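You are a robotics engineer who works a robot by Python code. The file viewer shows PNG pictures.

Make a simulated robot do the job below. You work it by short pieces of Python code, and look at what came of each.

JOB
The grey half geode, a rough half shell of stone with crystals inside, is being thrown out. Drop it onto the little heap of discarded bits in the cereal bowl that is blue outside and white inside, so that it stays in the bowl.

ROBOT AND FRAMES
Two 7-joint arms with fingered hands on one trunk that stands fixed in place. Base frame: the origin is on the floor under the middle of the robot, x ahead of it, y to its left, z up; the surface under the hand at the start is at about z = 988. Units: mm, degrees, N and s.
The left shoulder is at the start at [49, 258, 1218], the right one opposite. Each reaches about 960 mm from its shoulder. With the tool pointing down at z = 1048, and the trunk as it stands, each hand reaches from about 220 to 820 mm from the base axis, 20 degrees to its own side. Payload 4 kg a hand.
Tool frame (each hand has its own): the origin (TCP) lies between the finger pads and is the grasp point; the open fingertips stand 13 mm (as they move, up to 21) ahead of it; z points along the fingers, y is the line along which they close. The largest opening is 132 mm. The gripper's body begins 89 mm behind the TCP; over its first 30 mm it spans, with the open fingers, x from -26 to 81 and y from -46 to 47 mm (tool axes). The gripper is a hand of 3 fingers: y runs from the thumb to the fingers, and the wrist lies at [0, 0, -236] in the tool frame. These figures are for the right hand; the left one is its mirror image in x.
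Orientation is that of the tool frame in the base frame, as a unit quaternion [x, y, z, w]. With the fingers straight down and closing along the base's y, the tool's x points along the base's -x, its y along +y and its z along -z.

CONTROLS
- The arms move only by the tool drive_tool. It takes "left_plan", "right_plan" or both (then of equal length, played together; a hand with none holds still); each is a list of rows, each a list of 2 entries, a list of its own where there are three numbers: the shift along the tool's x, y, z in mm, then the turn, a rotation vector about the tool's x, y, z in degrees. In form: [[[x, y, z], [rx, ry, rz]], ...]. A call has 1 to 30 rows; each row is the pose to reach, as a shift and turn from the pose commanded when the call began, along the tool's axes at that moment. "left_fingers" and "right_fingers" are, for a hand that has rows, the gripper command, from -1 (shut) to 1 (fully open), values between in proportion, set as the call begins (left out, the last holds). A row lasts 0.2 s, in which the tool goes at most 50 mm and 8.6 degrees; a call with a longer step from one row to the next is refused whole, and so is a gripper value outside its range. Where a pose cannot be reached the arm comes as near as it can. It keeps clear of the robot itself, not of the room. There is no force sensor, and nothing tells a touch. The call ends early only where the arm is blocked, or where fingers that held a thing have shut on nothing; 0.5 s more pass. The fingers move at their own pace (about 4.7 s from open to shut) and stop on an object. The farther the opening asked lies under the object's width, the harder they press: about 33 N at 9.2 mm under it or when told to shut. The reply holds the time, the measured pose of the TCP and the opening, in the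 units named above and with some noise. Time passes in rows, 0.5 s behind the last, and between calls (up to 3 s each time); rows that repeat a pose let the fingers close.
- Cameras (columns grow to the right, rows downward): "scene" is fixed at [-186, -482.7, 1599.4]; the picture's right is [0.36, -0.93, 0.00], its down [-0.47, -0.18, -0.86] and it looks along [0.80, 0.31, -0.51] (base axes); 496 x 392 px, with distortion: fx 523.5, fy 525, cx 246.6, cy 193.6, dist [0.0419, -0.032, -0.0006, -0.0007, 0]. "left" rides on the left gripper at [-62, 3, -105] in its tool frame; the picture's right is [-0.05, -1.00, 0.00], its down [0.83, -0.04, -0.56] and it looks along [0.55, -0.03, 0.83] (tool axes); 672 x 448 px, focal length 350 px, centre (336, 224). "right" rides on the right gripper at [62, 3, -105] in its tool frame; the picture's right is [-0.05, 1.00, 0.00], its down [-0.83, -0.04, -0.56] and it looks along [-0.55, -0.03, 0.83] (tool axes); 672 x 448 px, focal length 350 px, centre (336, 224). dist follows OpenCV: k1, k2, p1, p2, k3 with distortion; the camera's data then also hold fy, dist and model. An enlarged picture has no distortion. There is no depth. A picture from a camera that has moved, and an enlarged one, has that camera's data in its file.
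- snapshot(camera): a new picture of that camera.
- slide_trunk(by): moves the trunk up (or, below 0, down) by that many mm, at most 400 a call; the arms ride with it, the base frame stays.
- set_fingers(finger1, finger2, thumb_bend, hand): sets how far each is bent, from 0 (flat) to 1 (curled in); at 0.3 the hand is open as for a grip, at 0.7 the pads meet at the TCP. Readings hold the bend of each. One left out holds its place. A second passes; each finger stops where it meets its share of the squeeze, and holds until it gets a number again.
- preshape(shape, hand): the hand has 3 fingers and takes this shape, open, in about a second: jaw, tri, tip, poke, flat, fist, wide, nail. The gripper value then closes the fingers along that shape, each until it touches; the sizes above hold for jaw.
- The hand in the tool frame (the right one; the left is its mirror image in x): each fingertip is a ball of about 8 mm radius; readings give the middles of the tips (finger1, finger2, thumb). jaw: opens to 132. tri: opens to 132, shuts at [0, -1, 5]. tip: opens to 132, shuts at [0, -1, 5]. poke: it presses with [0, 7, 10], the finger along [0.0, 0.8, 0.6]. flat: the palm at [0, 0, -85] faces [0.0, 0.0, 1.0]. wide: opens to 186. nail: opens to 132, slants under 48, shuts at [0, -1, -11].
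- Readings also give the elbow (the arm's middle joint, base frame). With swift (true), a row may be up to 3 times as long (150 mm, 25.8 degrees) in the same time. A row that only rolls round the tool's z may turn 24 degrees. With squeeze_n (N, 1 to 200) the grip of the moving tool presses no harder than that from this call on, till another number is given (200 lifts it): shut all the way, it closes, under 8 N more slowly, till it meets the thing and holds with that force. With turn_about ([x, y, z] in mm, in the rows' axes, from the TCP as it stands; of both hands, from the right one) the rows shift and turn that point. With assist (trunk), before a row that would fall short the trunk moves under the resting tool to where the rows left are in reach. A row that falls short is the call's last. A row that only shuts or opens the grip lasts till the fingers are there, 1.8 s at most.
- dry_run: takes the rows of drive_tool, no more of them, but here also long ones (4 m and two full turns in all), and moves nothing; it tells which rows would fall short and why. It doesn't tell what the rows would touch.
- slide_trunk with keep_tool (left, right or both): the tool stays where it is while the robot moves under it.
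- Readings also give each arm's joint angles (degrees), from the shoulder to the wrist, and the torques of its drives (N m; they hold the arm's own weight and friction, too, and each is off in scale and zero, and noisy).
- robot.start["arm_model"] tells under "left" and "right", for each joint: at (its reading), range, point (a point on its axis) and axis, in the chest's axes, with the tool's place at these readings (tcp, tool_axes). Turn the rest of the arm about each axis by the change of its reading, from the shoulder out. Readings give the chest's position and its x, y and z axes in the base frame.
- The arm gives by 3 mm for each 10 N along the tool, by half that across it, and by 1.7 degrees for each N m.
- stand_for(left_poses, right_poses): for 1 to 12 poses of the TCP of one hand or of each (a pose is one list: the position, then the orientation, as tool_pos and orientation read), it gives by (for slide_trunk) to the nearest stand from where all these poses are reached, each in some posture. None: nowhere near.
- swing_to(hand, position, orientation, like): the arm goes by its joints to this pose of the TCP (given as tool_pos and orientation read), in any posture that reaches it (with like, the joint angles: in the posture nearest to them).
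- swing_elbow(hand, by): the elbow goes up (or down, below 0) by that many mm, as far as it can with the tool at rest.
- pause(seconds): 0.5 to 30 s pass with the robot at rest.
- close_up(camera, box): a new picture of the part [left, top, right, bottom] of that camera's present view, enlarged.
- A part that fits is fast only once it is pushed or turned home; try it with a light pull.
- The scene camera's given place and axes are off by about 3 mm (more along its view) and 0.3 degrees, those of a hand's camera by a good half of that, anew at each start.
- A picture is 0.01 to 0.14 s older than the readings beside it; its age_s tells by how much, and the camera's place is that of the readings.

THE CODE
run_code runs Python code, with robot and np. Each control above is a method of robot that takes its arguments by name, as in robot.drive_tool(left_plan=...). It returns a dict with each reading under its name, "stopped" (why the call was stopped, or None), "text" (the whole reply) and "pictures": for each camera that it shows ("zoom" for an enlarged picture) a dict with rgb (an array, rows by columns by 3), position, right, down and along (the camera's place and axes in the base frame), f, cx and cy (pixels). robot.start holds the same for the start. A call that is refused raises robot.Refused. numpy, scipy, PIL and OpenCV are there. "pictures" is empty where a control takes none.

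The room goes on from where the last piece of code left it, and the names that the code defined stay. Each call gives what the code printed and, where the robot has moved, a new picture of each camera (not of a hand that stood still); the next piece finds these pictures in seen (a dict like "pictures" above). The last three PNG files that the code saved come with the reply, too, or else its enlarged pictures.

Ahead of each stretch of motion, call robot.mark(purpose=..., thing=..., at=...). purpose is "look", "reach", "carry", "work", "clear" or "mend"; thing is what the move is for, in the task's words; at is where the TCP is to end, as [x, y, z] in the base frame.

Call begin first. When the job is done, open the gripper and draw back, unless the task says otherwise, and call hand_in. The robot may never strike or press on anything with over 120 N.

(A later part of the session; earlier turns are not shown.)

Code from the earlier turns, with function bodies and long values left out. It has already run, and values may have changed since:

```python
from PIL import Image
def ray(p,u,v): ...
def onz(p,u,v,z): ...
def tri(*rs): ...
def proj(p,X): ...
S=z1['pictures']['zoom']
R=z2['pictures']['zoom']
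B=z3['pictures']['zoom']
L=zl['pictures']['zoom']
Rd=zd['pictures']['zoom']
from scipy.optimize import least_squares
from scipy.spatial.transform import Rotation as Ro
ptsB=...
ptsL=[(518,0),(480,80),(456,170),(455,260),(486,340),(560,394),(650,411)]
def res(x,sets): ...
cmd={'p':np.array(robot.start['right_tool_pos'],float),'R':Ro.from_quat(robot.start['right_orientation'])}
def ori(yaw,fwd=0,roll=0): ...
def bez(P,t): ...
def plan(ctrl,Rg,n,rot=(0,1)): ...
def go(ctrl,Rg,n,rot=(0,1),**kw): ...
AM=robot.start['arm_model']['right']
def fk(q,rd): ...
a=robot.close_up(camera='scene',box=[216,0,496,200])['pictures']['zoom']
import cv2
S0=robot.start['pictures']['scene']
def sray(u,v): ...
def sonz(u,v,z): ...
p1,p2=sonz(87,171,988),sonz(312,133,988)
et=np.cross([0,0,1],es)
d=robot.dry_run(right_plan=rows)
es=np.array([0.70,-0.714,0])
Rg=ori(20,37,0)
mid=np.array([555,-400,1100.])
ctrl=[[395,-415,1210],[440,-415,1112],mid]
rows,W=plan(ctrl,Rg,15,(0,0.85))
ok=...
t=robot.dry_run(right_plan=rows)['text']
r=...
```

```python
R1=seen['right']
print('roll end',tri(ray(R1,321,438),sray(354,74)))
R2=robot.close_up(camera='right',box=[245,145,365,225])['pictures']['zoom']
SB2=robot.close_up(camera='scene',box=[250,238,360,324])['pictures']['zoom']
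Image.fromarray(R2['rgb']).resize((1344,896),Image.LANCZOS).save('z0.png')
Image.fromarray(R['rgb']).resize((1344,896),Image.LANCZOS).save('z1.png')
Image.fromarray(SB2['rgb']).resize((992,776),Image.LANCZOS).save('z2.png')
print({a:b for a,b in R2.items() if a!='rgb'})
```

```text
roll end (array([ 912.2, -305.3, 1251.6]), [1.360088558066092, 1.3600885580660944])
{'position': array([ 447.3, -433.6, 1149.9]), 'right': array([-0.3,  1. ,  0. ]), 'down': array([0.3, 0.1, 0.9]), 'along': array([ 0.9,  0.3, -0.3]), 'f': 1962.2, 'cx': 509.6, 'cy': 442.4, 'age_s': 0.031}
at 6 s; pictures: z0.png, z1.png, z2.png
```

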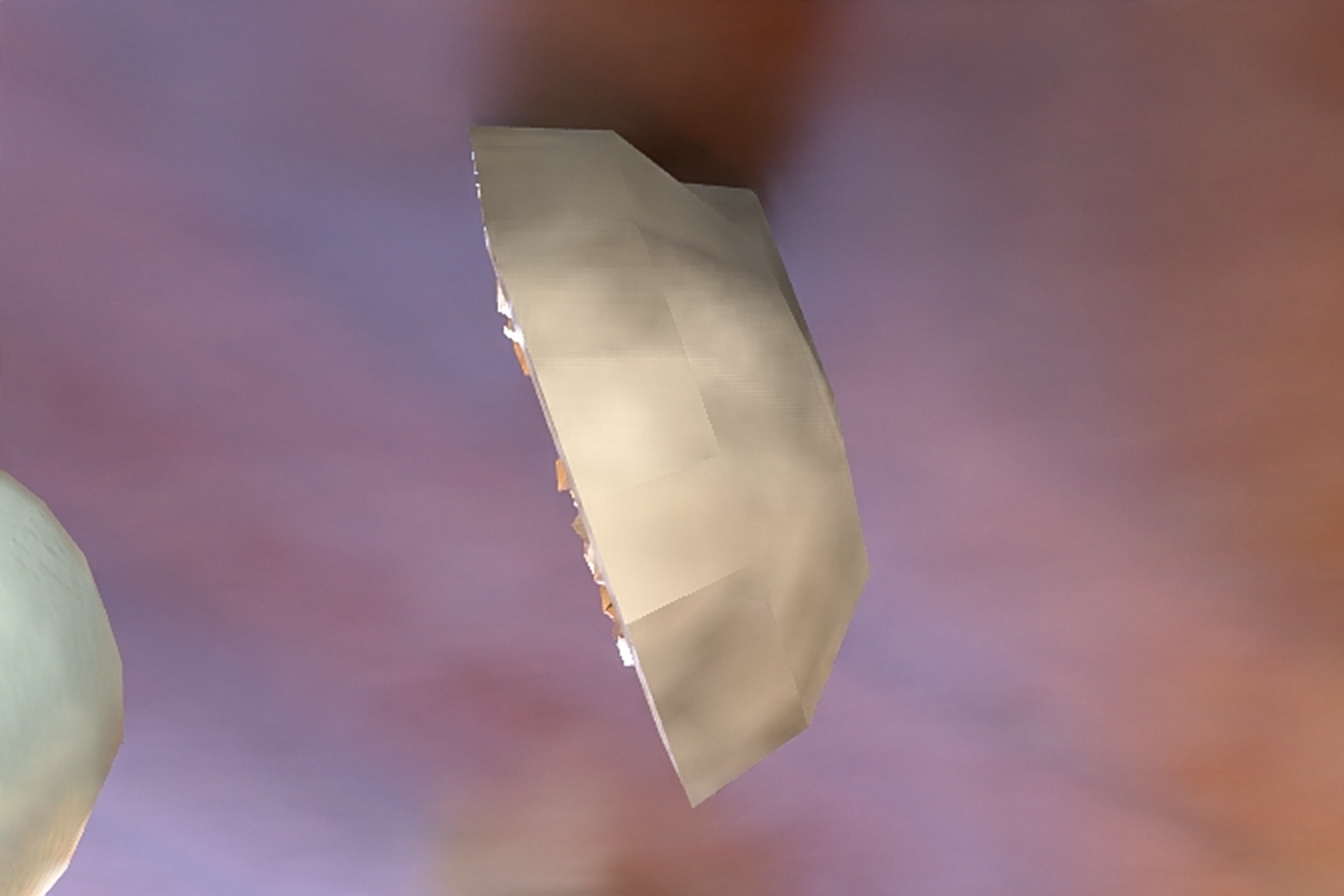

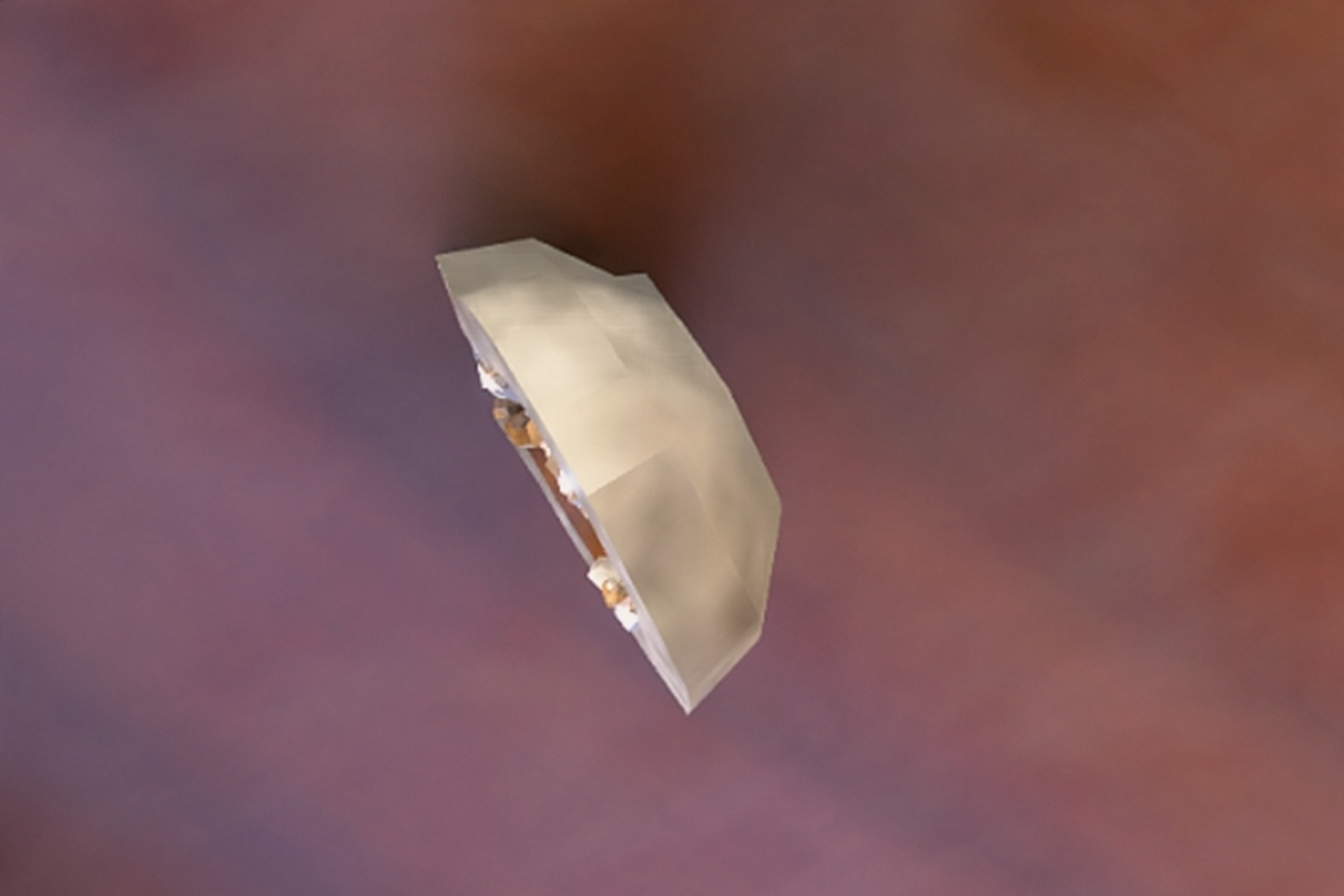

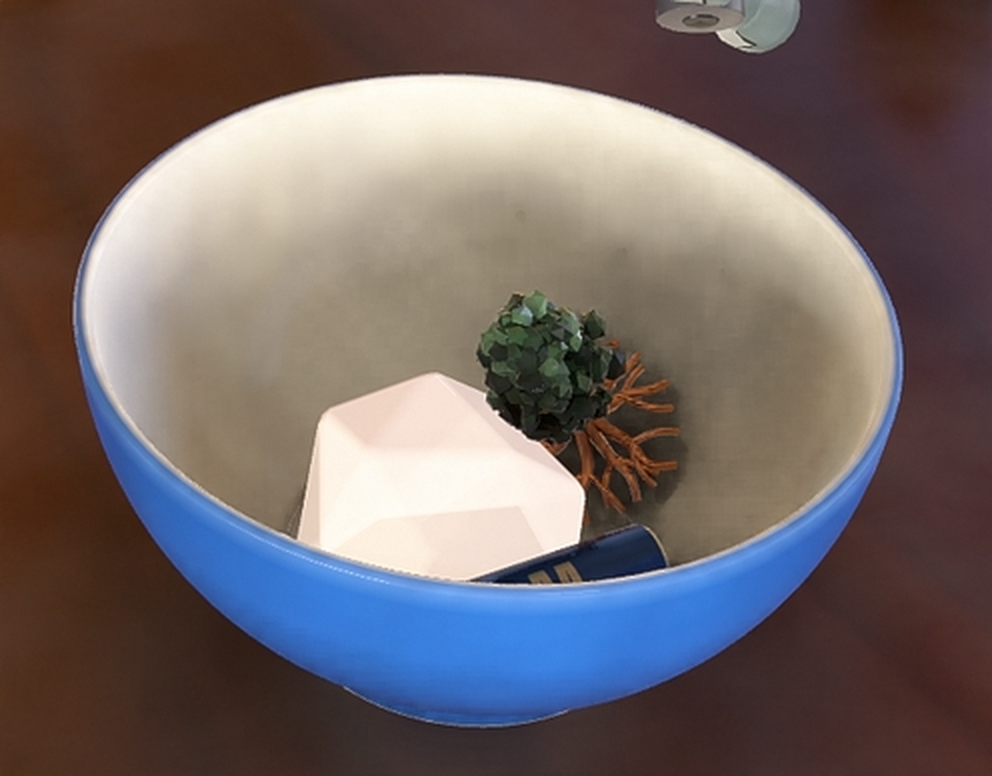

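```python
h=lambda a:(a[0]/2,a[1]/2)
P={}
for n,a,b,c in [('top',(693,807),(689,713),(243,117)),('nb',(471,127),(436,256),(286,291)),('b2',(612,130),(533,238),(249,287)),('b3',(755,190),(647,274),(212,268)),('back',(869,573),(781,508),(192,172)),('back2',(809,724),(761,636),(211,135)),('edge',(626,624),(591,494),(262,177)),('edge2',(752,565),(668,449),None)]:
    P[n],e=tri(ray(R2,*h(a)),ray(R,*h(b))); print(n,P[n],np.round(e,1), tri(ray(R2,*h(a)),ray(R,*h(b)),ray(S,*c))[0] if c else '', onz(R2,*h(a),988))
nn=np.cross(P['edge']-P['nb'],P['top']-P['nb']); nn/=np.linalg.norm(nn); print('normal',nn*100)
for n in P: print(n,round((P[n]-P['nb'])@nn,1))
# heap
for n,a,b in [('stone far',(435,373),(386,192)),('stone l',(325,411),(368,141)),('stone r',(583,490),(245,238)),('tree',(542,365),(286,272)),('bat',(640,527),(222,226))]:
    print(n,tri(ray(SB2,*h(a)),ray(B,*b)))
print(tri(ray(L,548,28),ray(B,386,192)),tri(ray(L,548,28),ray(SB2,*h((435,373)))))
print(tri(ray(L,475,112),ray(B,368,141)),tri(ray(L,475,112),ray(SB2,*h((325,411)))))
ptsS2=[h(p) for p in [(80,300),(130,190),(280,98),(440,75),(620,98),(780,173),(875,275),(898,360),(860,462),(740,547),(560,588),(380,578),(220,510),(110,400)]]
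ptsR1=[(388,10),(405,60),(450,103),(520,119),(600,112),(660,96)]
s=least_squares(res,[480,-320,1050,80],args=([(B,ptsB),(SB2,ptsS2),(L,ptsL),(R1,ptsR1)],)); print(s.x,np.round(s.fun,1))
```

```text
top [ 749.3 -362.3 1033.3] [0.8 0.8] [ 748.7 -361.7 1030.7] [ 866.  -333.6  988. ]
nb [ 724.2 -386.   985.8] [0.5 0.5] [ 728.7 -384.6  980.1] [ 720.4 -386.2  988. ]
b2 [ 722.1 -374.9  985.7] [0.5 0.5] [ 726.9 -373.2  979.8] [ 718.  -375.3  988. ]
b3 [ 728.  -361.6  986.1] [0.5 0.5] [ 732.4 -359.9  980.5] [ 724.5 -361.9  988. ]
back [ 735.1 -350.4 1016.7] [0.7 0.7] [ 736.6 -349.3 1013.1] [ 796.7 -331.8  988. ]
back2 [ 744.3 -353.6 1027. ] [0.9 0.9] [ 744.4 -352.8 1024. ] [ 837.8 -327.2  988. ]
edge [ 717.3 -374.5 1031.1] [0.2 0.2] [ 718.1 -373.7 1028.1] [ 815.1 -352.8  988. ]
edge2 [ 716.3 -365.2 1025.7] [0.5 0.5]  [ 797.6 -343.8  988. ]
normal [-32.4  90.4 -28. ]
top -0.0
nb 0.0
b2 10.8
b3 20.8
back 20.0
back2 11.3
edge -0.0
edge2 10.2
stone far (array([ 450.8, -320. , 1060. ]), [6.033590495193112, 6.033590495193203])
stone l (array([ 435.9, -315. , 1054.4]), [5.2509487612833485, 5.250948761283511])
stone r (array([ 491.8, -347.5, 1003.1]), [2.141267123657691, 2.141267123657656])
tree (array([ 497.2, -335.9, 1025.9]), [1.3451631897617, 1.3451631897617928])
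bat (array([ 486. , -358.6, 1003. ]), [0.785646073900163, 0.7856460739001845])
(array([ 474.1, -299.1, 1014.3]), [3.7519426652320873, 3.751942665232177]) (array([ 483.8, -308.7, 1018.9]), [10.932363216351533, 10.932363216351668])
(array([ 456.6, -303.1,  997.9]), [1.4604803984874148, 1.4604803984874077]) (array([ 464. , -294.8, 1022.9]), [8.853238057107896, 8.853238057108042])
[ 474.  -330.1 1057.1   73.2] [-2.4 -2.8 -3.8 -0.8  1.3  2.   3.6  3.8  2.9  1.1 -0.4 -0.7 -2.2 -3.1
  1.6 -0.3 -1.9 -3.7 -4.4 -4.4 -2.8 -1.4 -0.3  0.4  1.6  3.6  2.8  1.8
 -2.8 -2.3 -1.6 -0.6  0.8  2.   4.   1.4  0.9  0.8  1.   2.5  2.8]
at 6 s; pictures: none, as the robot has not moved
```

```python
sn=robot.snapshot(camera='right'); print({k:v for k,v in sn.items() if k.startswith('right_t') or k.startswith('right_o')})
print('ori err',(cmd['R'].inv()*Ro.from_quat(r['right_orientation'])).as_rotvec(degrees=True))
cmd['p']=np.array(r['right_tool_pos'],float);cmd['R']=Ro.from_quat(r['right_orientation'])
Rg=ori(20,28,8); G=np.array([730,-365.3,1013.5])
ctrl=[[640,-385,1095],G-Rg.apply([8,0,55]),G]
rows,W=plan(ctrl,Rg,13,(0,0.7))
BC=np.array([475,-330.])
def rimd(X): return np.hypot(np.hypot(*(X[:2]-BC))-75,X[2]-1057)
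ok=True
for row,w in zip(rows,W):
    Rr=cmd['R']*Ro.from_rotvec(row[1],degrees=True); wr=w+Rr.apply([0,0,-236])
    pts=[w+Rr.apply(q) for q in ([81,20,-89],[81,20,-125],[12,37,5],[28,55,-25],[28,47,-89])]
    c=min(map(rimd,pts)); print(w,'wrist',wr,'rim',round(c),'tip',pts[2])
    if c<20 or wr[2]>1300: ok=False
t=robot.dry_run(right_plan=rows)['text']; print(t,ok)
if ok and 'every row is in reach' in t:
    robot.mark(purpose='reach',thing='grey half geode',at=G.tolist())
    r=go(ctrl,Rg,13,(0,0.7))
```

```text
{}
ori err [-0.1  0.1 -0.2]
[ 558.8 -396.5 1101.7] wrist [ 426.1 -444.4 1290.9] rim 33 tip [ 539.8 -364.1 1090.3]
[ 568.4 -395.1 1100.7] wrist [ 436.9 -440.5 1291.4] rim 33 tip [ 549.3 -362.8 1089.1]
[ 582.9 -392.7 1098.8] wrist [ 453.3 -434.4 1291.6] rim 35 tip [ 563.8 -360.7 1086.8]
[ 601.2 -389.6 1095.7] wrist [ 474.  -426.4 1291. ] rim 41 tip [ 582.  -357.8 1083.1]
[ 622.  -385.7 1090.8] wrist [ 497.6 -416.9 1288.9] rim 41 tip [ 602.7 -354.2 1077.7]
[ 644.  -381.3 1084.1] wrist [ 522.6 -406.3 1284.9] rim 50 tip [ 624.5 -350.1 1070.3]
[ 665.7 -376.7 1075.1] wrist [ 547.6 -395.4 1278.6] rim 57 tip [ 646.1 -346.  1060.7]
[ 685.8 -372.5 1064. ] wrist [ 570.9 -384.8 1269.8] rim 57 tip [ 666.1 -342.1 1049. ]
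[ 702.9 -369.  1051.1] wrist [ 588.9 -379.6 1257.5] rim 59 tip [ 683.1 -338.7 1036. ]
[ 715.9 -366.7 1037.7] wrist [ 601.8 -377.3 1244. ] rim 63 tip [ 696.1 -336.4 1022.6]
[ 724.3 -365.6 1025.4] wrist [ 610.2 -376.2 1231.8] rim 65 tip [ 704.5 -335.3 1010.3]
[ 728.7 -365.3 1016.7] wrist [ 614.6 -375.9 1223.1] rim 63 tip [ 708.9 -335.  1001.6]
[ 730.  -365.3 1013.5] wrist [ 616.  -375.9 1219.8] rim 63 tip [ 710.2 -335.   998.4]
every row is in reach
right fingertips at the last pose, as now bent (base frame): [[711.0, -335.0, 998.0], [730.0, -327.0, 1009.0], [746.0, -402.0, 1015.0]] True
stopped None
clock 8.7
right_tool_pos [731.3, -364.9, 1013.6]
right_orientation [-0.185, 0.95, -0.025, 0.25]
right_width 59.4
right_shape jaw
right_bend [0.52, 0.52, 0.52]
right_fingertips [[12.0, 37.2, 5.2], [-12.5, 36.3, 4.9], [0.4, -39.1, 3.4]]
right_joint angles [68.7, 48.8, -43.1, 74.7, -119.7, 79.0, 82.0]
right_joint torques [19.97, 4.29, 10.35, 3.88, 0.58, -0.36, -0.04]
right_elbow [272.3, -497.3, 1126.2]
right joints allow a turn about the tool's z of [110.0, -250.0]
at 9 s; pictures: scene, right
```

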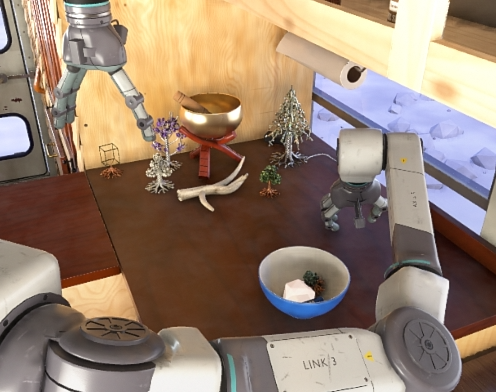

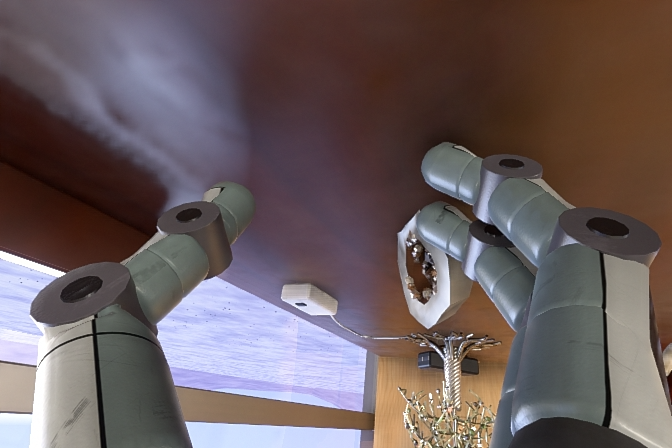

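```python
R3=robot.snapshot(camera='right')['pictures']['right']
print({a:b for a,b in R3.items() if a!='rgb'})
for n in P: print(n,proj(R3,P[n]))
print('box',tri(ray(R1,297,236),ray(Rd,253,295)),tri(ray(R3,301,305),ray(Rd,253,295)))
R4=robot.close_up(camera='right',box=[325,195,535,335])['pictures']['zoom']
S4=robot.close_up(camera='scene',box=[300,165,400,243])['pictures']['zoom']
Image.fromarray(R4['rgb']).resize((1344,896),Image.LANCZOS).save('z0.png')
Image.fromarray(S4['rgb']).resize((992,776),Image.LANCZOS).save('z1.png')
print(r['chest position'],r['chest axes'],fk(r['right_joint angles'],r)[0])
```

```text
{'position': array([ 628.7, -390.9, 1075.7]), 'right': array([-0.3,  0.9, -0.1]), 'down': array([0.4, 0.2, 0.9]), 'along': array([ 0.9,  0.2, -0.5]), 'f': 350.4, 'cx': 336.0, 'cy': 224.0, 'age_s': 0.039}
top [324.9 277.4]
nb [297.6 117.3]
b2 [329.1 122.4]
b3 [358. 144.]
back [372.5 229.7]
back2 [353.3 262.2]
edge [315.7 229.5]
edge2 [349.2 219.4]
box (array([ 924. , -336.9,  996.6]), [2.2624235296568296, 2.262423529656837]) (array([ 916.2, -340.1, 1002.6]), [0.2900122820964107, 0.29001228209648755])
[13.0, -2.5, 1221.1] [[0.9928, 0.0002, -0.1202], [0.0, 1.0, 0.0014], [0.1202, -0.0014, 0.9928]] [[  49.1 -185.  1217.4]
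 [  49.2 -258.5 1217.4]
 [ 108.5 -335.2 1185.9]
 [ 271.8 -499.9 1125. ]
 [ 392.7 -498.5 1148.9]
 [ 611.7 -375.4 1221.7]
 [ 638.5 -373.  1173.7]
 [ 726.6 -365.  1015.4]]
at 9 s; pictures: z0.png, z1.png
```

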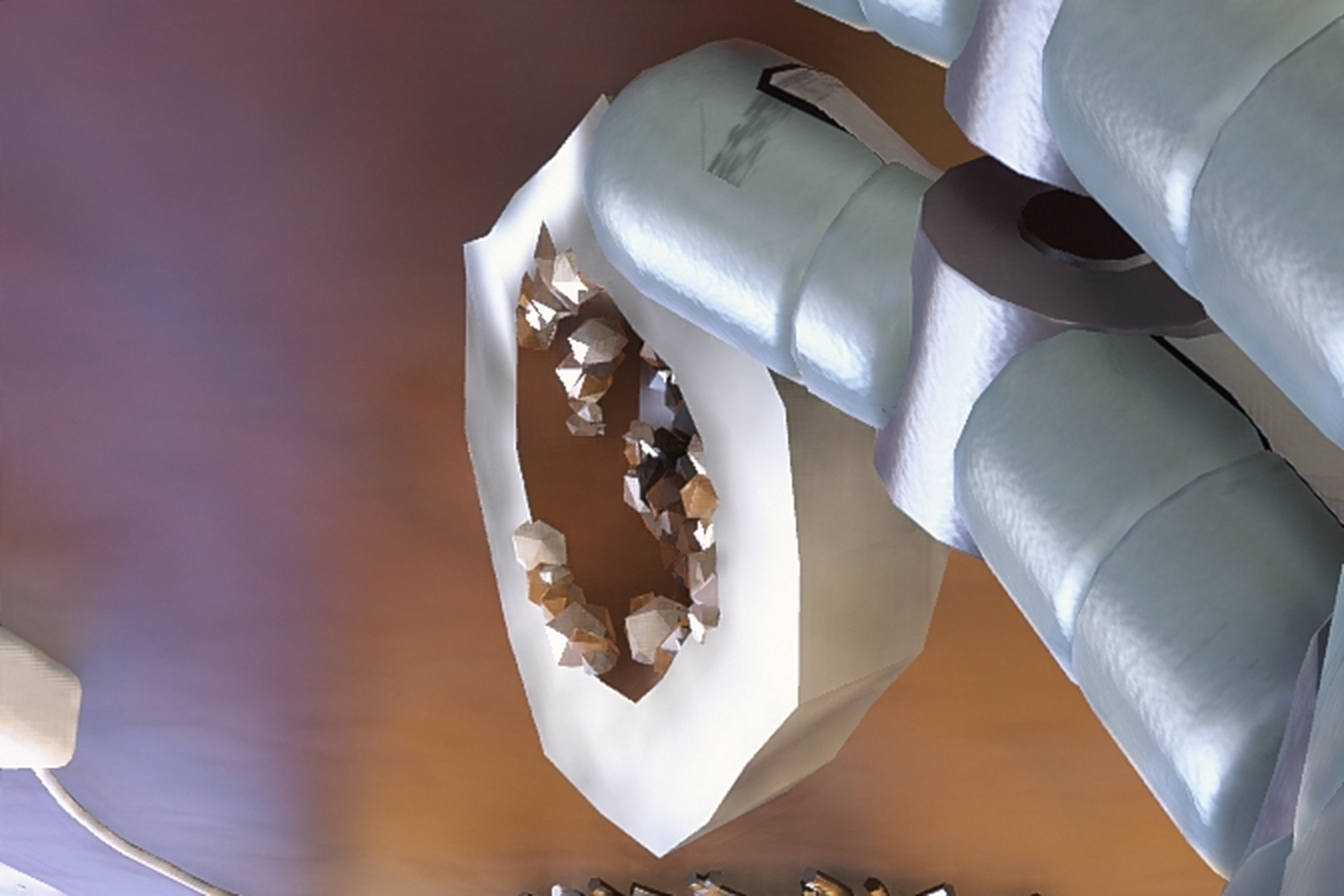

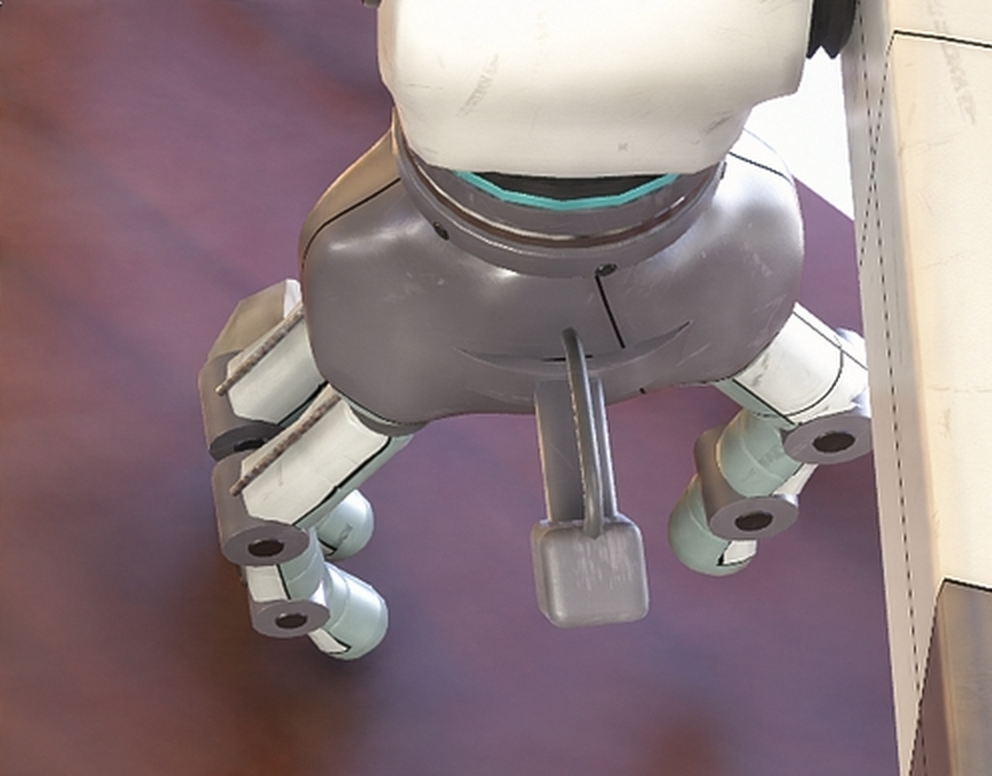

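```python
C0=np.array([732.1,-365,1005.4])
obs=[(R4,'top',(659,857),1),(R4,'edge',(800,703),1),(R4,'edge2',(922,652),1),(R4,'nb',(606,95),1)]
def mv(x,X): return Ro.from_euler('z',x[2],degrees=True).apply(X-C0)+C0+[x[0],x[1],0]
def rs(x):
    o_=[]
    for p,n,uv,w in obs:
        o,d=ray(p,*h(uv)); o_+=list(w*np.cross(mv(x,P[n])-o,d))
    return o_
s=least_squares(rs,[40,50,20]); print(s.x,np.round(s.fun,1))
for n in P: print(n,mv(s.x,P[n]),2*proj(R4,mv(s.x,P[n])),2*proj(S4,mv(s.x,P[n])))
print('scene bias px',(np.array([243,117])-proj(S,P['top']))*S4['f']/S['f']*2)
print(tri(ray(R4,*h((659,857))),ray(S4,*h((292,279)))))
print(onz(R4,*h((606,95)),986),onz(R4,*h((465,243)),986))
R5=robot.close_up(camera='right',box=[325,195,535,335])['pictures']['zoom']
print(np.abs(R5['rgb'].astype(int)-R4['rgb']).mean())
```

```text
[39.7 68.  -6.6] [ 0.7 -1.1  0.1 -0.  -0.2 -0.4  0.1 -0.1 -0.1 -0.2  0.8  0.3]
top [ 789.2 -296.3 1033.3] [657.3 839.9] [283.8 245.4]
nb [ 761.5 -317.   985.8] [601. 105.] [330.4 513. ]
b2 [ 760.7 -305.6  985.7] [737.2 134.3] [278.  505.2]
b3 [ 768.1 -293.1  986.1] [823.9 215.7] [229.6 475.1]
back [ 776.4 -282.9 1016.7] [891.  630.6] [203.3 327.7]
back2 [ 785.2 -287.  1027. ] [786.2 771.9] [235.3 271.5]
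edge [ 756.  -304.7 1031.1] [806.6 701.1] [285.2 335.2]
edge2 [ 756.  -295.3 1025.7] [923.4 649.5] [240.  348.6]
scene bias px [-14.   35.4]
(array([ 774. , -303.1, 1036.6]), [2.339713776270878, 2.3397137762704063])
[ 759.8 -317.5  986. ] [ 787.2 -315.7  986. ]
5.8117559523809526
at 9 s; pictures: 030_zoom.png
```

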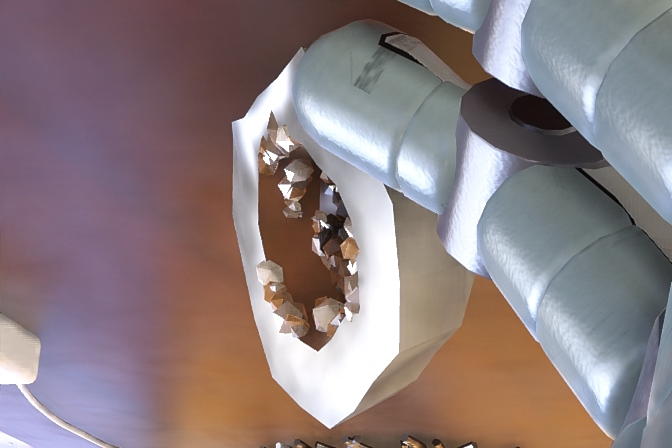

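```python
nb=onz(R4,*h((606,95)),986)
rim=[(659,857),(730,790),(800,703),(800,565),(785,410),(606,95),(515,195),(465,243),(467,430),(505,600),(545,753),(595,810)]
for yaw in (-4,0,4,8):
    n_=Ro.from_euler('z',yaw,degrees=True).apply([0,0.96,-0.28]); Q=[]
    for uv in rim:
        o,d=ray(R4,*h(uv)); Q.append(o+d*((nb-o)@n_)/(d@n_))
    Q=np.array(Q); print(yaw,Q.min(0),Q.max(0),'top',Q[0],'edge',Q[2],'scene top',2*proj(S4,Q[0])+[-14,35],2*proj(S4,Q[-2])+[-14,35])
lo,hi=np.array(AM['range']).T
def swiv(pts):
    s_,e_,w_=pts[1],pts[3],pts[5]; a=(w_-s_)/np.linalg.norm(w_-s_); up=np.array([0,0,1.])-a*a[2]; up/=np.linalg.norm(up); out=np.cross(a,up)
    return np.degrees(np.arctan2((e_-s_)@out,(e_-s_)@up))
def ik(p,Rr,sw,q0):
    def f(q):
        pts,ax,T=fk(q,r); return np.r_[pts[7]-p,100*(T-Rr.as_matrix().T).ravel(),swiv(pts)-sw]
    return least_squares(f,q0).x
print('swivel now',swiv(fk(r['right_joint angles'],r)[0]),'before',swiv(fk([50.4,89.0,-32.2,108.6,-86.7,64.1,89.2],r)[0]),swiv(fk([11.0,128.3,14.5,88.8,-50.9,105.5,95.8],r)[0]),swiv(fk(AM['at'],r)[0]))
for nm,p,Rr in [('mid',mid,ori(20,37,0)),('now',G,Rg),('G2',np.array([770,-299,1013.]),ori(4,28,8)),('bowl',np.array([476,-328,1070.]),ori(4,10,0))]:
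    for sw in (60,80,100,120,140,160):
        q=ik(p,Rr,sw,r['right_joint angles']); pts=fk(q,r)[0]
        print(nm,sw,q,round(float((((q-(lo+hi)/2)/((hi-lo)/2))**2).sum()),2),pts[3])
```

```text
-4 [ 750.8 -318.2  986. ] [ 788.3 -303.5 1037.8] top [ 776.7 -303.5 1037.8] edge [ 757.4 -304.2 1030.8] scene top [291.  295.7] [315.1 311.2]
0 [ 750.  -317.5  986. ] [ 791.5 -302.5 1037.4] top [ 778.4 -302.5 1037.4] edge [ 757.1 -304.4 1030.9] scene top [288.1 292.8] [310.5 306.7]
4 [ 749.1 -317.5  985.9] [ 795.6 -301.2 1036.8] top [ 780.6 -301.2 1036.8] edge [ 756.9 -304.5 1031. ] scene top [284.2 289.1] [304.7 300.9]
8 [ 748.1 -317.5  983.7] [ 801.1 -299.4 1036. ] top [ 783.7 -299.4 1036. ] edge [ 756.7 -304.6 1031. ] scene top [279.  284.2] [296.9 293.2]
swivel now 116.29155010242471 before 96.20717948847584 70.14033445098053 84.34256878824041
mid 60 [  8.3 121.6 -13.3 109.9 -52.5  34.   74.4] 1.28 [  75.2 -551.6 1390. ]
mid 80 [ 11.1 103.6  -3.2 108.  -74.2  50.2  85.8] 1.25 [  74.7 -589.1 1297.5]
mid 100 [ 28.1  85.4  -8.3 107.6 -89.3  66.8  88.7] 1.26 [  89.8 -596.7 1199.3]
mid 120 [  25.2   67.5    6.2  107.8 -102.6   83.1   86.8] 1.47 [ 119.3 -573.5 1106.9]
mid 140 [  29.3   49.6   14.3  108.7 -116.2   98.7   81.2] 1.78 [ 159.5 -522.3 1031.3]
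mid 160 [  34.4   32.1   22.5  110.4 -132.   112.5   71.3] 2.22 [ 205.6 -449.   981.6]
now 60 [ 127.5   46.5 -140.2   73.1  -66.3   43.7   83.5] 1.9 [ 274.9 -491.1 1323.7]
now 80 [ 108.8   53.9 -107.4   72.2  -87.6   56.6   87. ] 1.56 [ 270.5 -515.3 1255.1]
now 100 [  84.9   53.9  -70.1   72.6 -105.7   69.2   85.5] 1.34 [ 270.7 -515.5 1182.2]
now 120 [  66.4   46.5  -38.3   73.9 -122.8   80.8   80.4] 1.39 [ 275.6 -491.5 1113.5]
now 140 [  56.3   34.9  -14.8   76.  -140.    90.6   72.4] 1.64 [ 284.6 -446.  1056.8]
now 160 [  52.3   21.4    3.3   78.9 -157.8   97.8   61.9] 2.01 [ 296.7 -384.  1019. ]
G2 60 [ 119.4   34.3 -129.5   63.8  -79.    52.1  111.4] 2.08 [ 328.4 -430.  1312.3]
G2 80 [ 104.8   39.8 -101.1   63.7  -99.3   63.8  111.6] 1.85 [ 327.9 -452.2 1251. ]
G2 100 [  88.2   39.8  -71.3   64.8 -117.9   74.8  108. ] 1.75 [ 327.8 -452.7 1185.8]
G2 120 [  73.8   34.2  -44.3   66.9 -135.9   84.3  101.5] 1.81 [ 328.1 -431.2 1123.9]
G2 140 [  64.    24.7  -21.9   69.7 -153.8   91.6   92.5] 2.03 [ 328.7 -389.8 1072.6]
G2 160 [  58.7   13.    -3.7   73.  -171.7   95.9   81.8] 2.35 [ 329.7 -333.1 1038.1]
bowl 60 [ 169.8   55.8 -165.1  112.9  -65.5   64.6  115.9] 3.51 [ 135.7 -534.7 1397.9]
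bowl 80 [ 146.7   71.3 -133.1  112.1  -80.    80.9  121.4] 3.01 [ 149.8 -572.8 1303.9]
bowl 100 [ 83.2  73.7 -61.1 112.  -93.1  97.8 122.5] 2.12 [ 171.2 -576.8 1203.8]
bowl 120 [  51.5   59.7  -20.6  112.4 -107.   114.5  119.3] 2.23 [ 197.6 -546.2 1109.7]
bowl 140 [  43.3   42.    -2.7  113.9 -124.4  130.4  110.2] 2.67 [ 225.5 -484.7 1032.6]
bowl 160 [  41.5   23.6    9.8  117.5 -149.9  143.7   91.5] 3.29 [ 251.1 -399.5  981.3]
at 9 s; pictures: none, as the robot has not moved
```

```python
Rg2=ori(4,28,8); G2=np.array([767,-300.5,1014.])
ctrl=[[700,-362,1030],[695,-305,1050],[705,-300,1055],[748,-300,1045],G2]
rows,W=plan(ctrl,Rg2,12,(0,0.6))
blo,bhi=np.array([749,-318,986.]),np.array([795,-282,1037.])
ok=True
for row,w in zip(rows,W):
    Rr=cmd['R']*Ro.from_rotvec(row[1],degrees=True)
    pts=[w+Rr.apply(q) for q in ([-12,36,5],[12,37,5],[0,-39,4],[-18,48,-12],[-18,58,-35])]
    c=min(np.linalg.norm(X-np.clip(X,blo,bhi))-8 for X in pts)
    cb=min(rimd(w+Rr.apply(q)) for q in ([81,0,-89],[81,0,-125],[81,-15,-89]))
    print(w,'geode',round(c,1),'bowl',round(cb),'wrist z',round((w+Rr.apply([0,0,-236]))[2]))
    if c<6 or cb<20: ok=False
t=robot.dry_run(right_plan=rows)['text']; print(t,ok)
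if ok and 'every row is in reach' in t:
    robot.mark(purpose='reach',thing='grey half geode',at=G2.tolist())
    r=go(ctrl,Rg2,12,(0,0.6))
```

```text
[ 727.6 -364.9 1014.9] geode 14.9 bowl 75 wrist z 1221
[ 721.4 -362.3 1018.9] geode 19.1 bowl 69 wrist z 1225
[ 714.  -355.5 1024.9] geode 24.3 bowl 62 wrist z 1231
[ 707.9 -344.3 1032.1] geode 28.6 bowl 53 wrist z 1238
[ 705.4 -329.6 1039.6] geode 29.1 bowl 49 wrist z 1246
[ 710.2 -313.8 1045.3] geode 22.9 bowl 55 wrist z 1252
[ 724.5 -304.1 1044.6] geode 12.6 bowl 69 wrist z 1251
[ 739.7 -301.1 1038.5] geode 9.6 bowl 81 wrist z 1245
[ 752.  -300.4 1030.5] geode 9.9 bowl 87 wrist z 1237
[ 760.6 -300.4 1022.5] geode 8.2 bowl 91 wrist z 1229
[ 765.5 -300.5 1016.4] geode 8.1 bowl 93 wrist z 1223
[ 767.  -300.5 1014. ] geode 8.1 bowl 94 wrist z 1220
every row is in reach
right fingertips at the last pose, as now bent (base frame): [[757.0, -266.0, 999.0], [778.0, -263.0, 1010.0], [772.0, -340.0, 1016.0]] True
stopped None
clock 11.4
right_tool_pos [767.6, -301.5, 1014.3]
right_orientation [-0.052, 0.967, -0.057, 0.245]
right_width 59.4
right_shape jaw
right_bend [0.52, 0.52, 0.52]
right_fingertips [[12.0, 37.2, 5.2], [-12.5, 36.3, 4.9], [0.4, -39.1, 3.4]]
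right_joint angles [75.0, 36.6, -47.5, 68.9, -132.9, 83.6, 103.3]
right_joint torques [22.08, 1.96, 9.95, 4.69, 0.45, -0.39, 0.03]
right_elbow [324.1, -439.8, 1130.7]
right joints allow a turn about the tool's z of [80.0, -280.0]
at 11 s; pictures: scene, right
```

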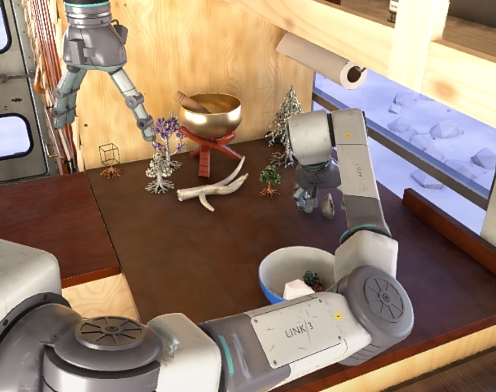

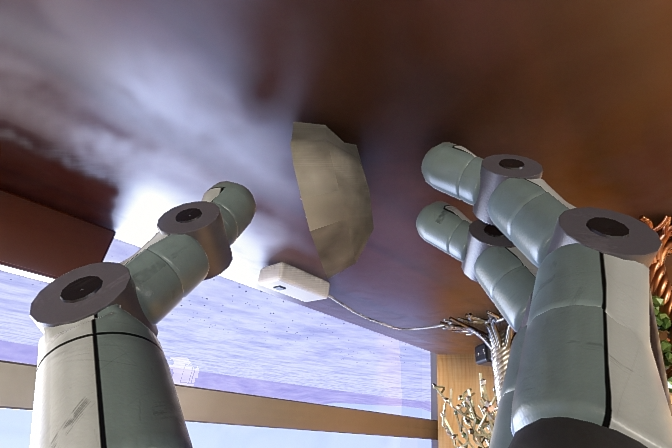

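```python
R6=seen['right']
a,e=tri(ray(R6,293,122),ray(R4,*h((606,95)))); print(a,e,onz(R6,293,122,986))
b,e=tri(ray(R6,329,277),ray(R4,*h((659,857)))); print(b,e)
if np.linalg.norm(a-nb)<6:
    robot.mark(purpose='reach',thing='grey half geode',at=G2.tolist())
    r=robot.drive_tool(right_plan=[[[0,0,0],[0,0,0]]],right_fingers=-1,squeeze_n=14)
    for k in r:
        if k.startswith('right') or k in('stopped','clock'): print(k,r[k])
```

```text
[ 755.6 -320.   989.3] [0.36572533754330694, 0.36572533754336184] [ 759.6 -321.1  986. ]
[ 780.1 -301.4 1036.7] [0.16971060671203148, 0.1697106067116852]
stopped None
clock 14.1
right_tool_pos [767.8, -301.5, 1014.2]
right_orientation [-0.052, 0.967, -0.057, 0.245]
right_width 18.6
right_shape jaw
right_bend [0.66, 0.64, 0.65]
right_fingertips [[12.3, 16.5, 5.3], [-12.6, 17.6, 5.6], [1.0, -16.0, 4.4]]
right_joint angles [75.0, 36.6, -47.5, 69.0, -132.9, 83.6, 103.3]
right_joint torques [22.92, 1.97, 9.99, 5.07, 0.53, -0.3, 0.04]
right_elbow [324.1, -439.8, 1130.7]
right joints allow a turn about the tool's z of [80.0, -280.0]
at 14 s; pictures: scene, right
```

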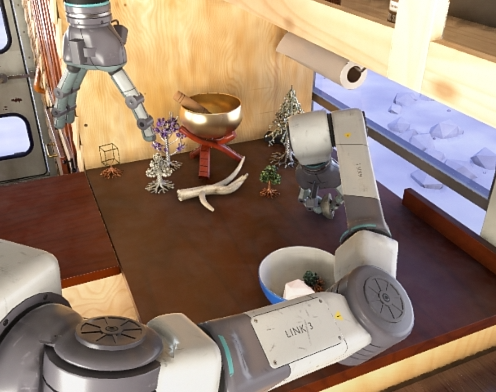

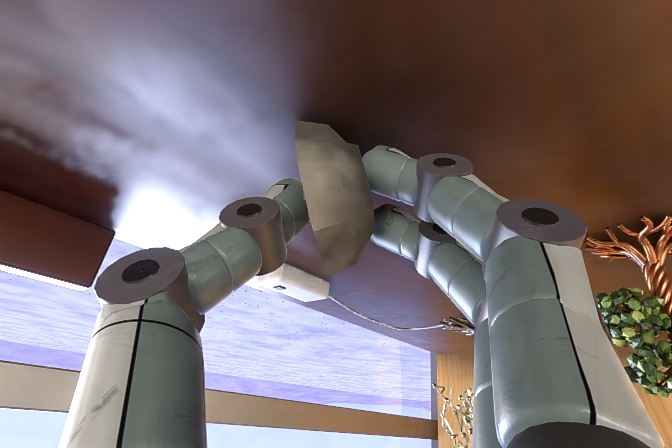

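```python
for a,b in [((585,135),(365,160)),((540,203),(320,124)),((540,203),(368,141)),((548,28),(384,201)),((475,112),(368,141)),((475,112),(386,192))]:
    print(a,b,tri(ray(L,*a),ray(B,*b)))
print('stone mid',onz(B,315,190,1015),'tree',onz(B,286,272,1026),'bat',onz(B,255,168,1005))
Rb=ori(4,18,8); D=np.array([469,-320,1068.])
ctrl=[[755,-301,1075],[660,-308,1070],[560,-315,1150],[469,-320,1150],D]
rows,W=plan(ctrl,Rb,16,(0.35,0.9))
for row,w in zip(rows,W):
    Rr=cmd['R']*Ro.from_rotvec(row[1],degrees=True); wr=w+Rr.apply([0,0,-236])
    print(w,'wrist',wr,'S',round(wr@es),'cam-rim',round(min(rimd(w+Rr.apply(q)) for q in ([81,0,-89],[81,0,-125]))),'geode-rim',round(rimd(w+Rr.apply([0,0,5]))-31))
print(robot.dry_run(right_plan=rows)['text'])
Image.fromarray(B['rgb'][80:350,170:440]).resize((900,900),Image.LANCZOS).point(lambda v:int(255*(v/255)**2.5)).save('z0.png')
```

```text
(585, 135) (365, 160) (array([ 454.1, -312.4, 1026.6]), [1.809686861688813, 1.8096868616887032])
(540, 203) (320, 124) (array([ 440.8, -324.9, 1009.9]), [2.590828960911687, 2.5908289609118755])
(540, 203) (368, 141) (array([ 442.4, -311.2, 1027.2]), [2.527185794388405, 2.5271857943883855])
(548, 28) (384, 201) (array([ 475.6, -299.3, 1015.2]), [2.0314275020828267, 2.0314275020827584])
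(475, 112) (368, 141) (array([ 456.6, -303.1,  997.9]), [1.4604803984874148, 1.4604803984874077])
(475, 112) (386, 192) (array([ 464.3, -296.1, 1013.6]), [6.36010208788515, 6.360102087884996])
stone mid [ 467.7 -326.3 1015. ] tree [ 497.  -337.3 1026. ] bat [ 461.3 -348.2 1005. ]
[ 766.  -300.5 1018. ] wrist [ 653.5 -279.3 1224.3] S 657 cam-rim 94 geode-rim 193
[ 761.5 -300.8 1028.6] wrist [ 649.  -279.6 1235. ] S 654 cam-rim 94 geode-rim 187
[ 750.1 -301.6 1042.5] wrist [ 637.6 -280.4 1248.8] S 646 cam-rim 92 geode-rim 174
[ 731.3 -302.9 1056.2] wrist [ 618.7 -281.7 1262.5] S 634 cam-rim 80 geode-rim 154
[ 706.8 -304.6 1069. ] wrist [ 594.3 -283.4 1275.3] S 618 cam-rim 69 geode-rim 130
[ 678.6 -306.5 1081.4] wrist [ 566.1 -285.3 1287.8] S 600 cam-rim 67 geode-rim 103
[ 648.  -308.6 1093.5] wrist [ 539.2 -286.9 1301.8] S 582 cam-rim 80 geode-rim 75
[ 615.9 -310.8 1104.9] wrist [ 513.4 -288.2 1316.2] S 565 cam-rim 102 geode-rim 51
[ 583.4 -312.9 1114.7] wrist [ 487.1 -289.5 1328.9] S 548 cam-rim 121 geode-rim 34
[ 551.1 -315.  1121.4] wrist [ 461.1 -290.8 1338.2] S 530 cam-rim 123 geode-rim 29
[ 520.4 -317.  1122.9] wrist [ 436.2 -292.  1342. ] S 514 cam-rim 121 geode-rim 36
[ 493.9 -318.6 1116. ] wrist [ 415. -293. 1337.] S 500 cam-rim 117 geode-rim 44
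[ 477.  -319.5 1100.3] wrist [ 402.  -293.5 1322.6] S 491 cam-rim 106 geode-rim 44
[ 470.5 -319.9 1083.6] wrist [ 395.6 -293.8 1305.9] S 487 cam-rim 92 geode-rim 38
[ 469.1 -320.  1072.1] wrist [ 394.2 -293.9 1294.4] S 486 cam-rim 83 geode-rim 34
[ 469. -320. 1068.] wrist [ 394.1 -293.9 1290.3] S 486 cam-rim 79 geode-rim 34
every row is in reach
right fingertips at the last pose, as now bent (base frame): [[459.0, -306.0, 1057.0], [481.0, -302.0, 1064.0], [472.0, -336.0, 1066.0]]
at 14 s; pictures: scene, z0.png
```

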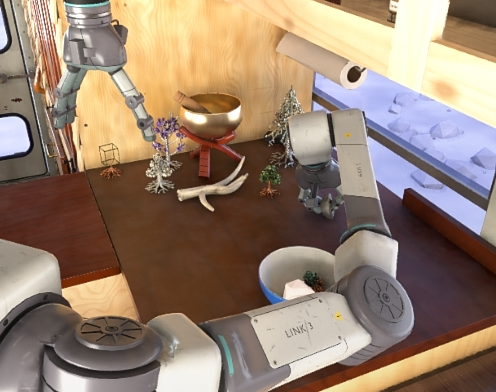

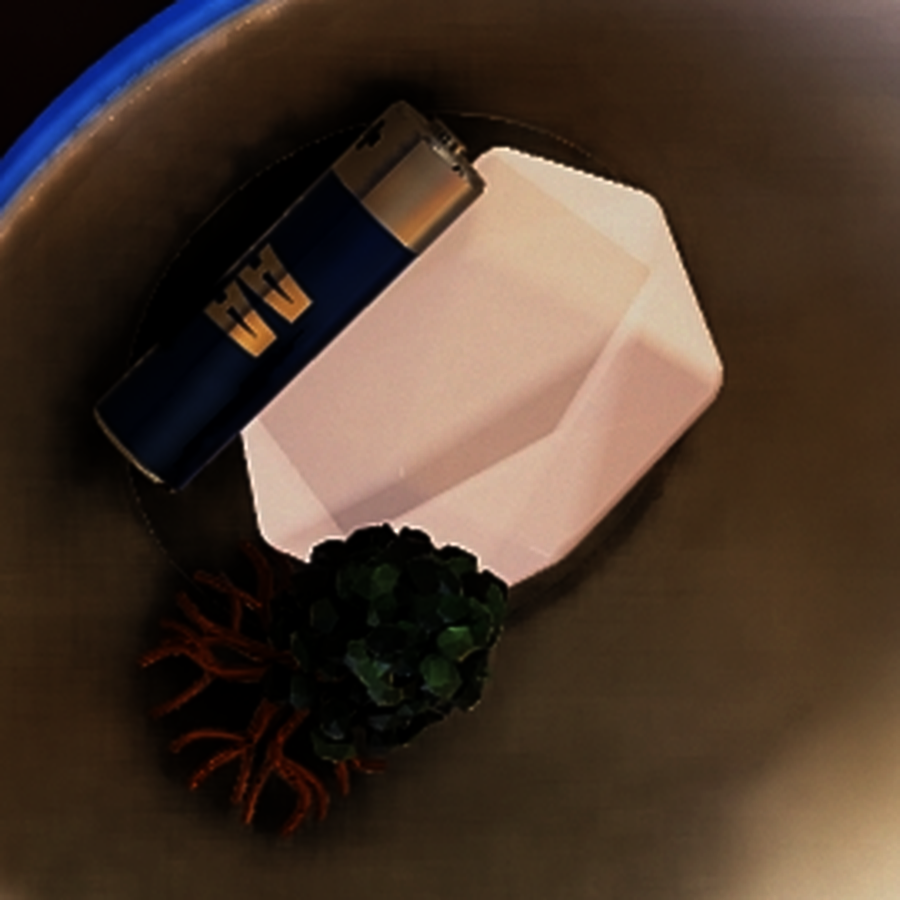

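```python
D=np.array([467,-319,1067.])
ctrl=[[755,-301,1075],[660,-308,1070],[560,-315,1150],[467,-319,1150],D]
robot.mark(purpose='carry',thing='grey half geode',at=D.tolist())
r=go(ctrl,Rb,16,(0.35,0.9))
S5=robot.close_up(camera='scene',box=[235,205,385,325])['pictures']['zoom']
Image.fromarray(S5['rgb']).resize((992,776),Image.LANCZOS).save('z0.png')
```

```text
stopped None
clock 17.7
right_tool_pos [468.5, -320.3, 1065.4]
right_orientation [-0.044, 0.985, -0.063, 0.157]
right_width 18.6
right_shape jaw
right_bend [0.66, 0.64, 0.65]
right_fingertips [[12.3, 16.5, 5.3], [-12.6, 17.6, 5.6], [1.0, -16.0, 4.4]]
right_joint angles [71.2, 72.5, -47.1, 122.3, -104.9, 100.9, 127.7]
right_joint torques [11.41, 4.72, 10.65, -0.54, 0.44, -0.14, -0.05]
right_elbow [167.4, -575.3, 1182.6]
right joints allow a turn about the tool's z of [40.0, -300.0]
at 18 s; pictures: scene, right, z0.png
```

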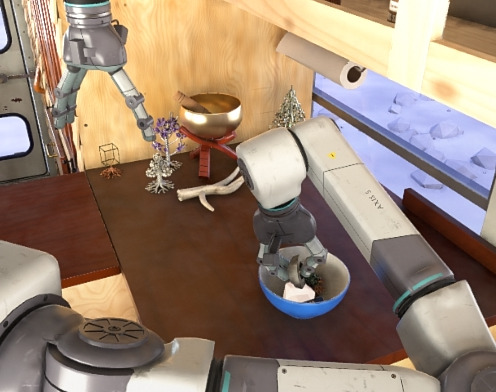

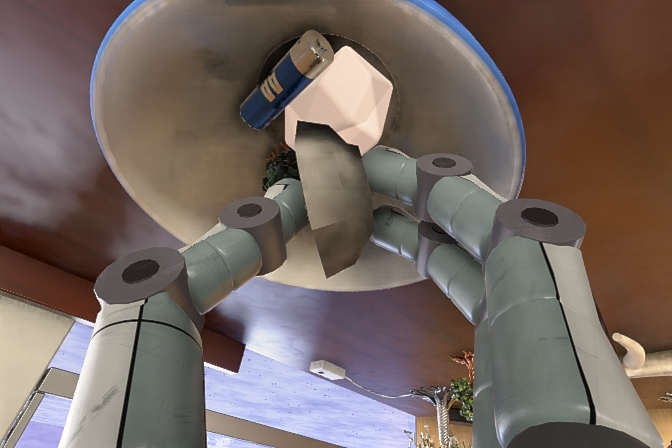

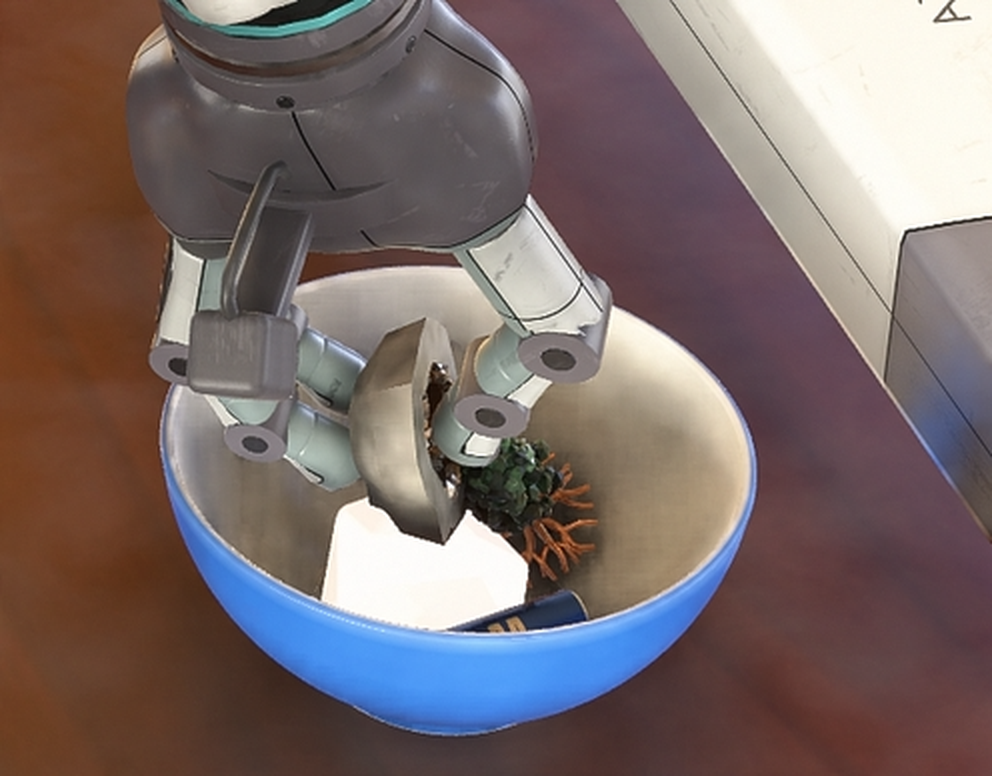

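```python
robot.mark(purpose='clear',thing='grey half geode',at=D.tolist())
r=robot.drive_tool(right_plan=[[[0,0,0],[0,0,0]]],right_fingers=-0.22)
for k in r:
    if k.startswith('right') or k in('stopped','clock'): print(k,r[k])
S5=robot.close_up(camera='scene',box=[235,205,385,325])['pictures']['zoom']
Image.fromarray(S5['rgb']).resize((992,776),Image.LANCZOS).save('z0.png')
```

```text
stopped None
clock 19.1
right_tool_pos [468.4, -320.1, 1065.3]
right_orientation [-0.044, 0.985, -0.063, 0.157]
right_width 50.9
right_shape jaw
right_bend [0.55, 0.55, 0.54]
right_fingertips [[11.2, 32.4, 5.4], [-11.3, 32.9, 5.0], [-0.3, -35.1, 4.1]]
right_joint angles [71.2, 72.4, -47.1, 122.3, -105.0, 100.9, 127.6]
right_joint torques [11.63, 4.09, 10.48, -0.36, 0.46, -0.08, 0.01]
right_elbow [167.4, -575.3, 1182.6]
right joints allow a turn about the tool's z of [40.0, -300.0]
at 19 s; pictures: scene, right, z0.png
```

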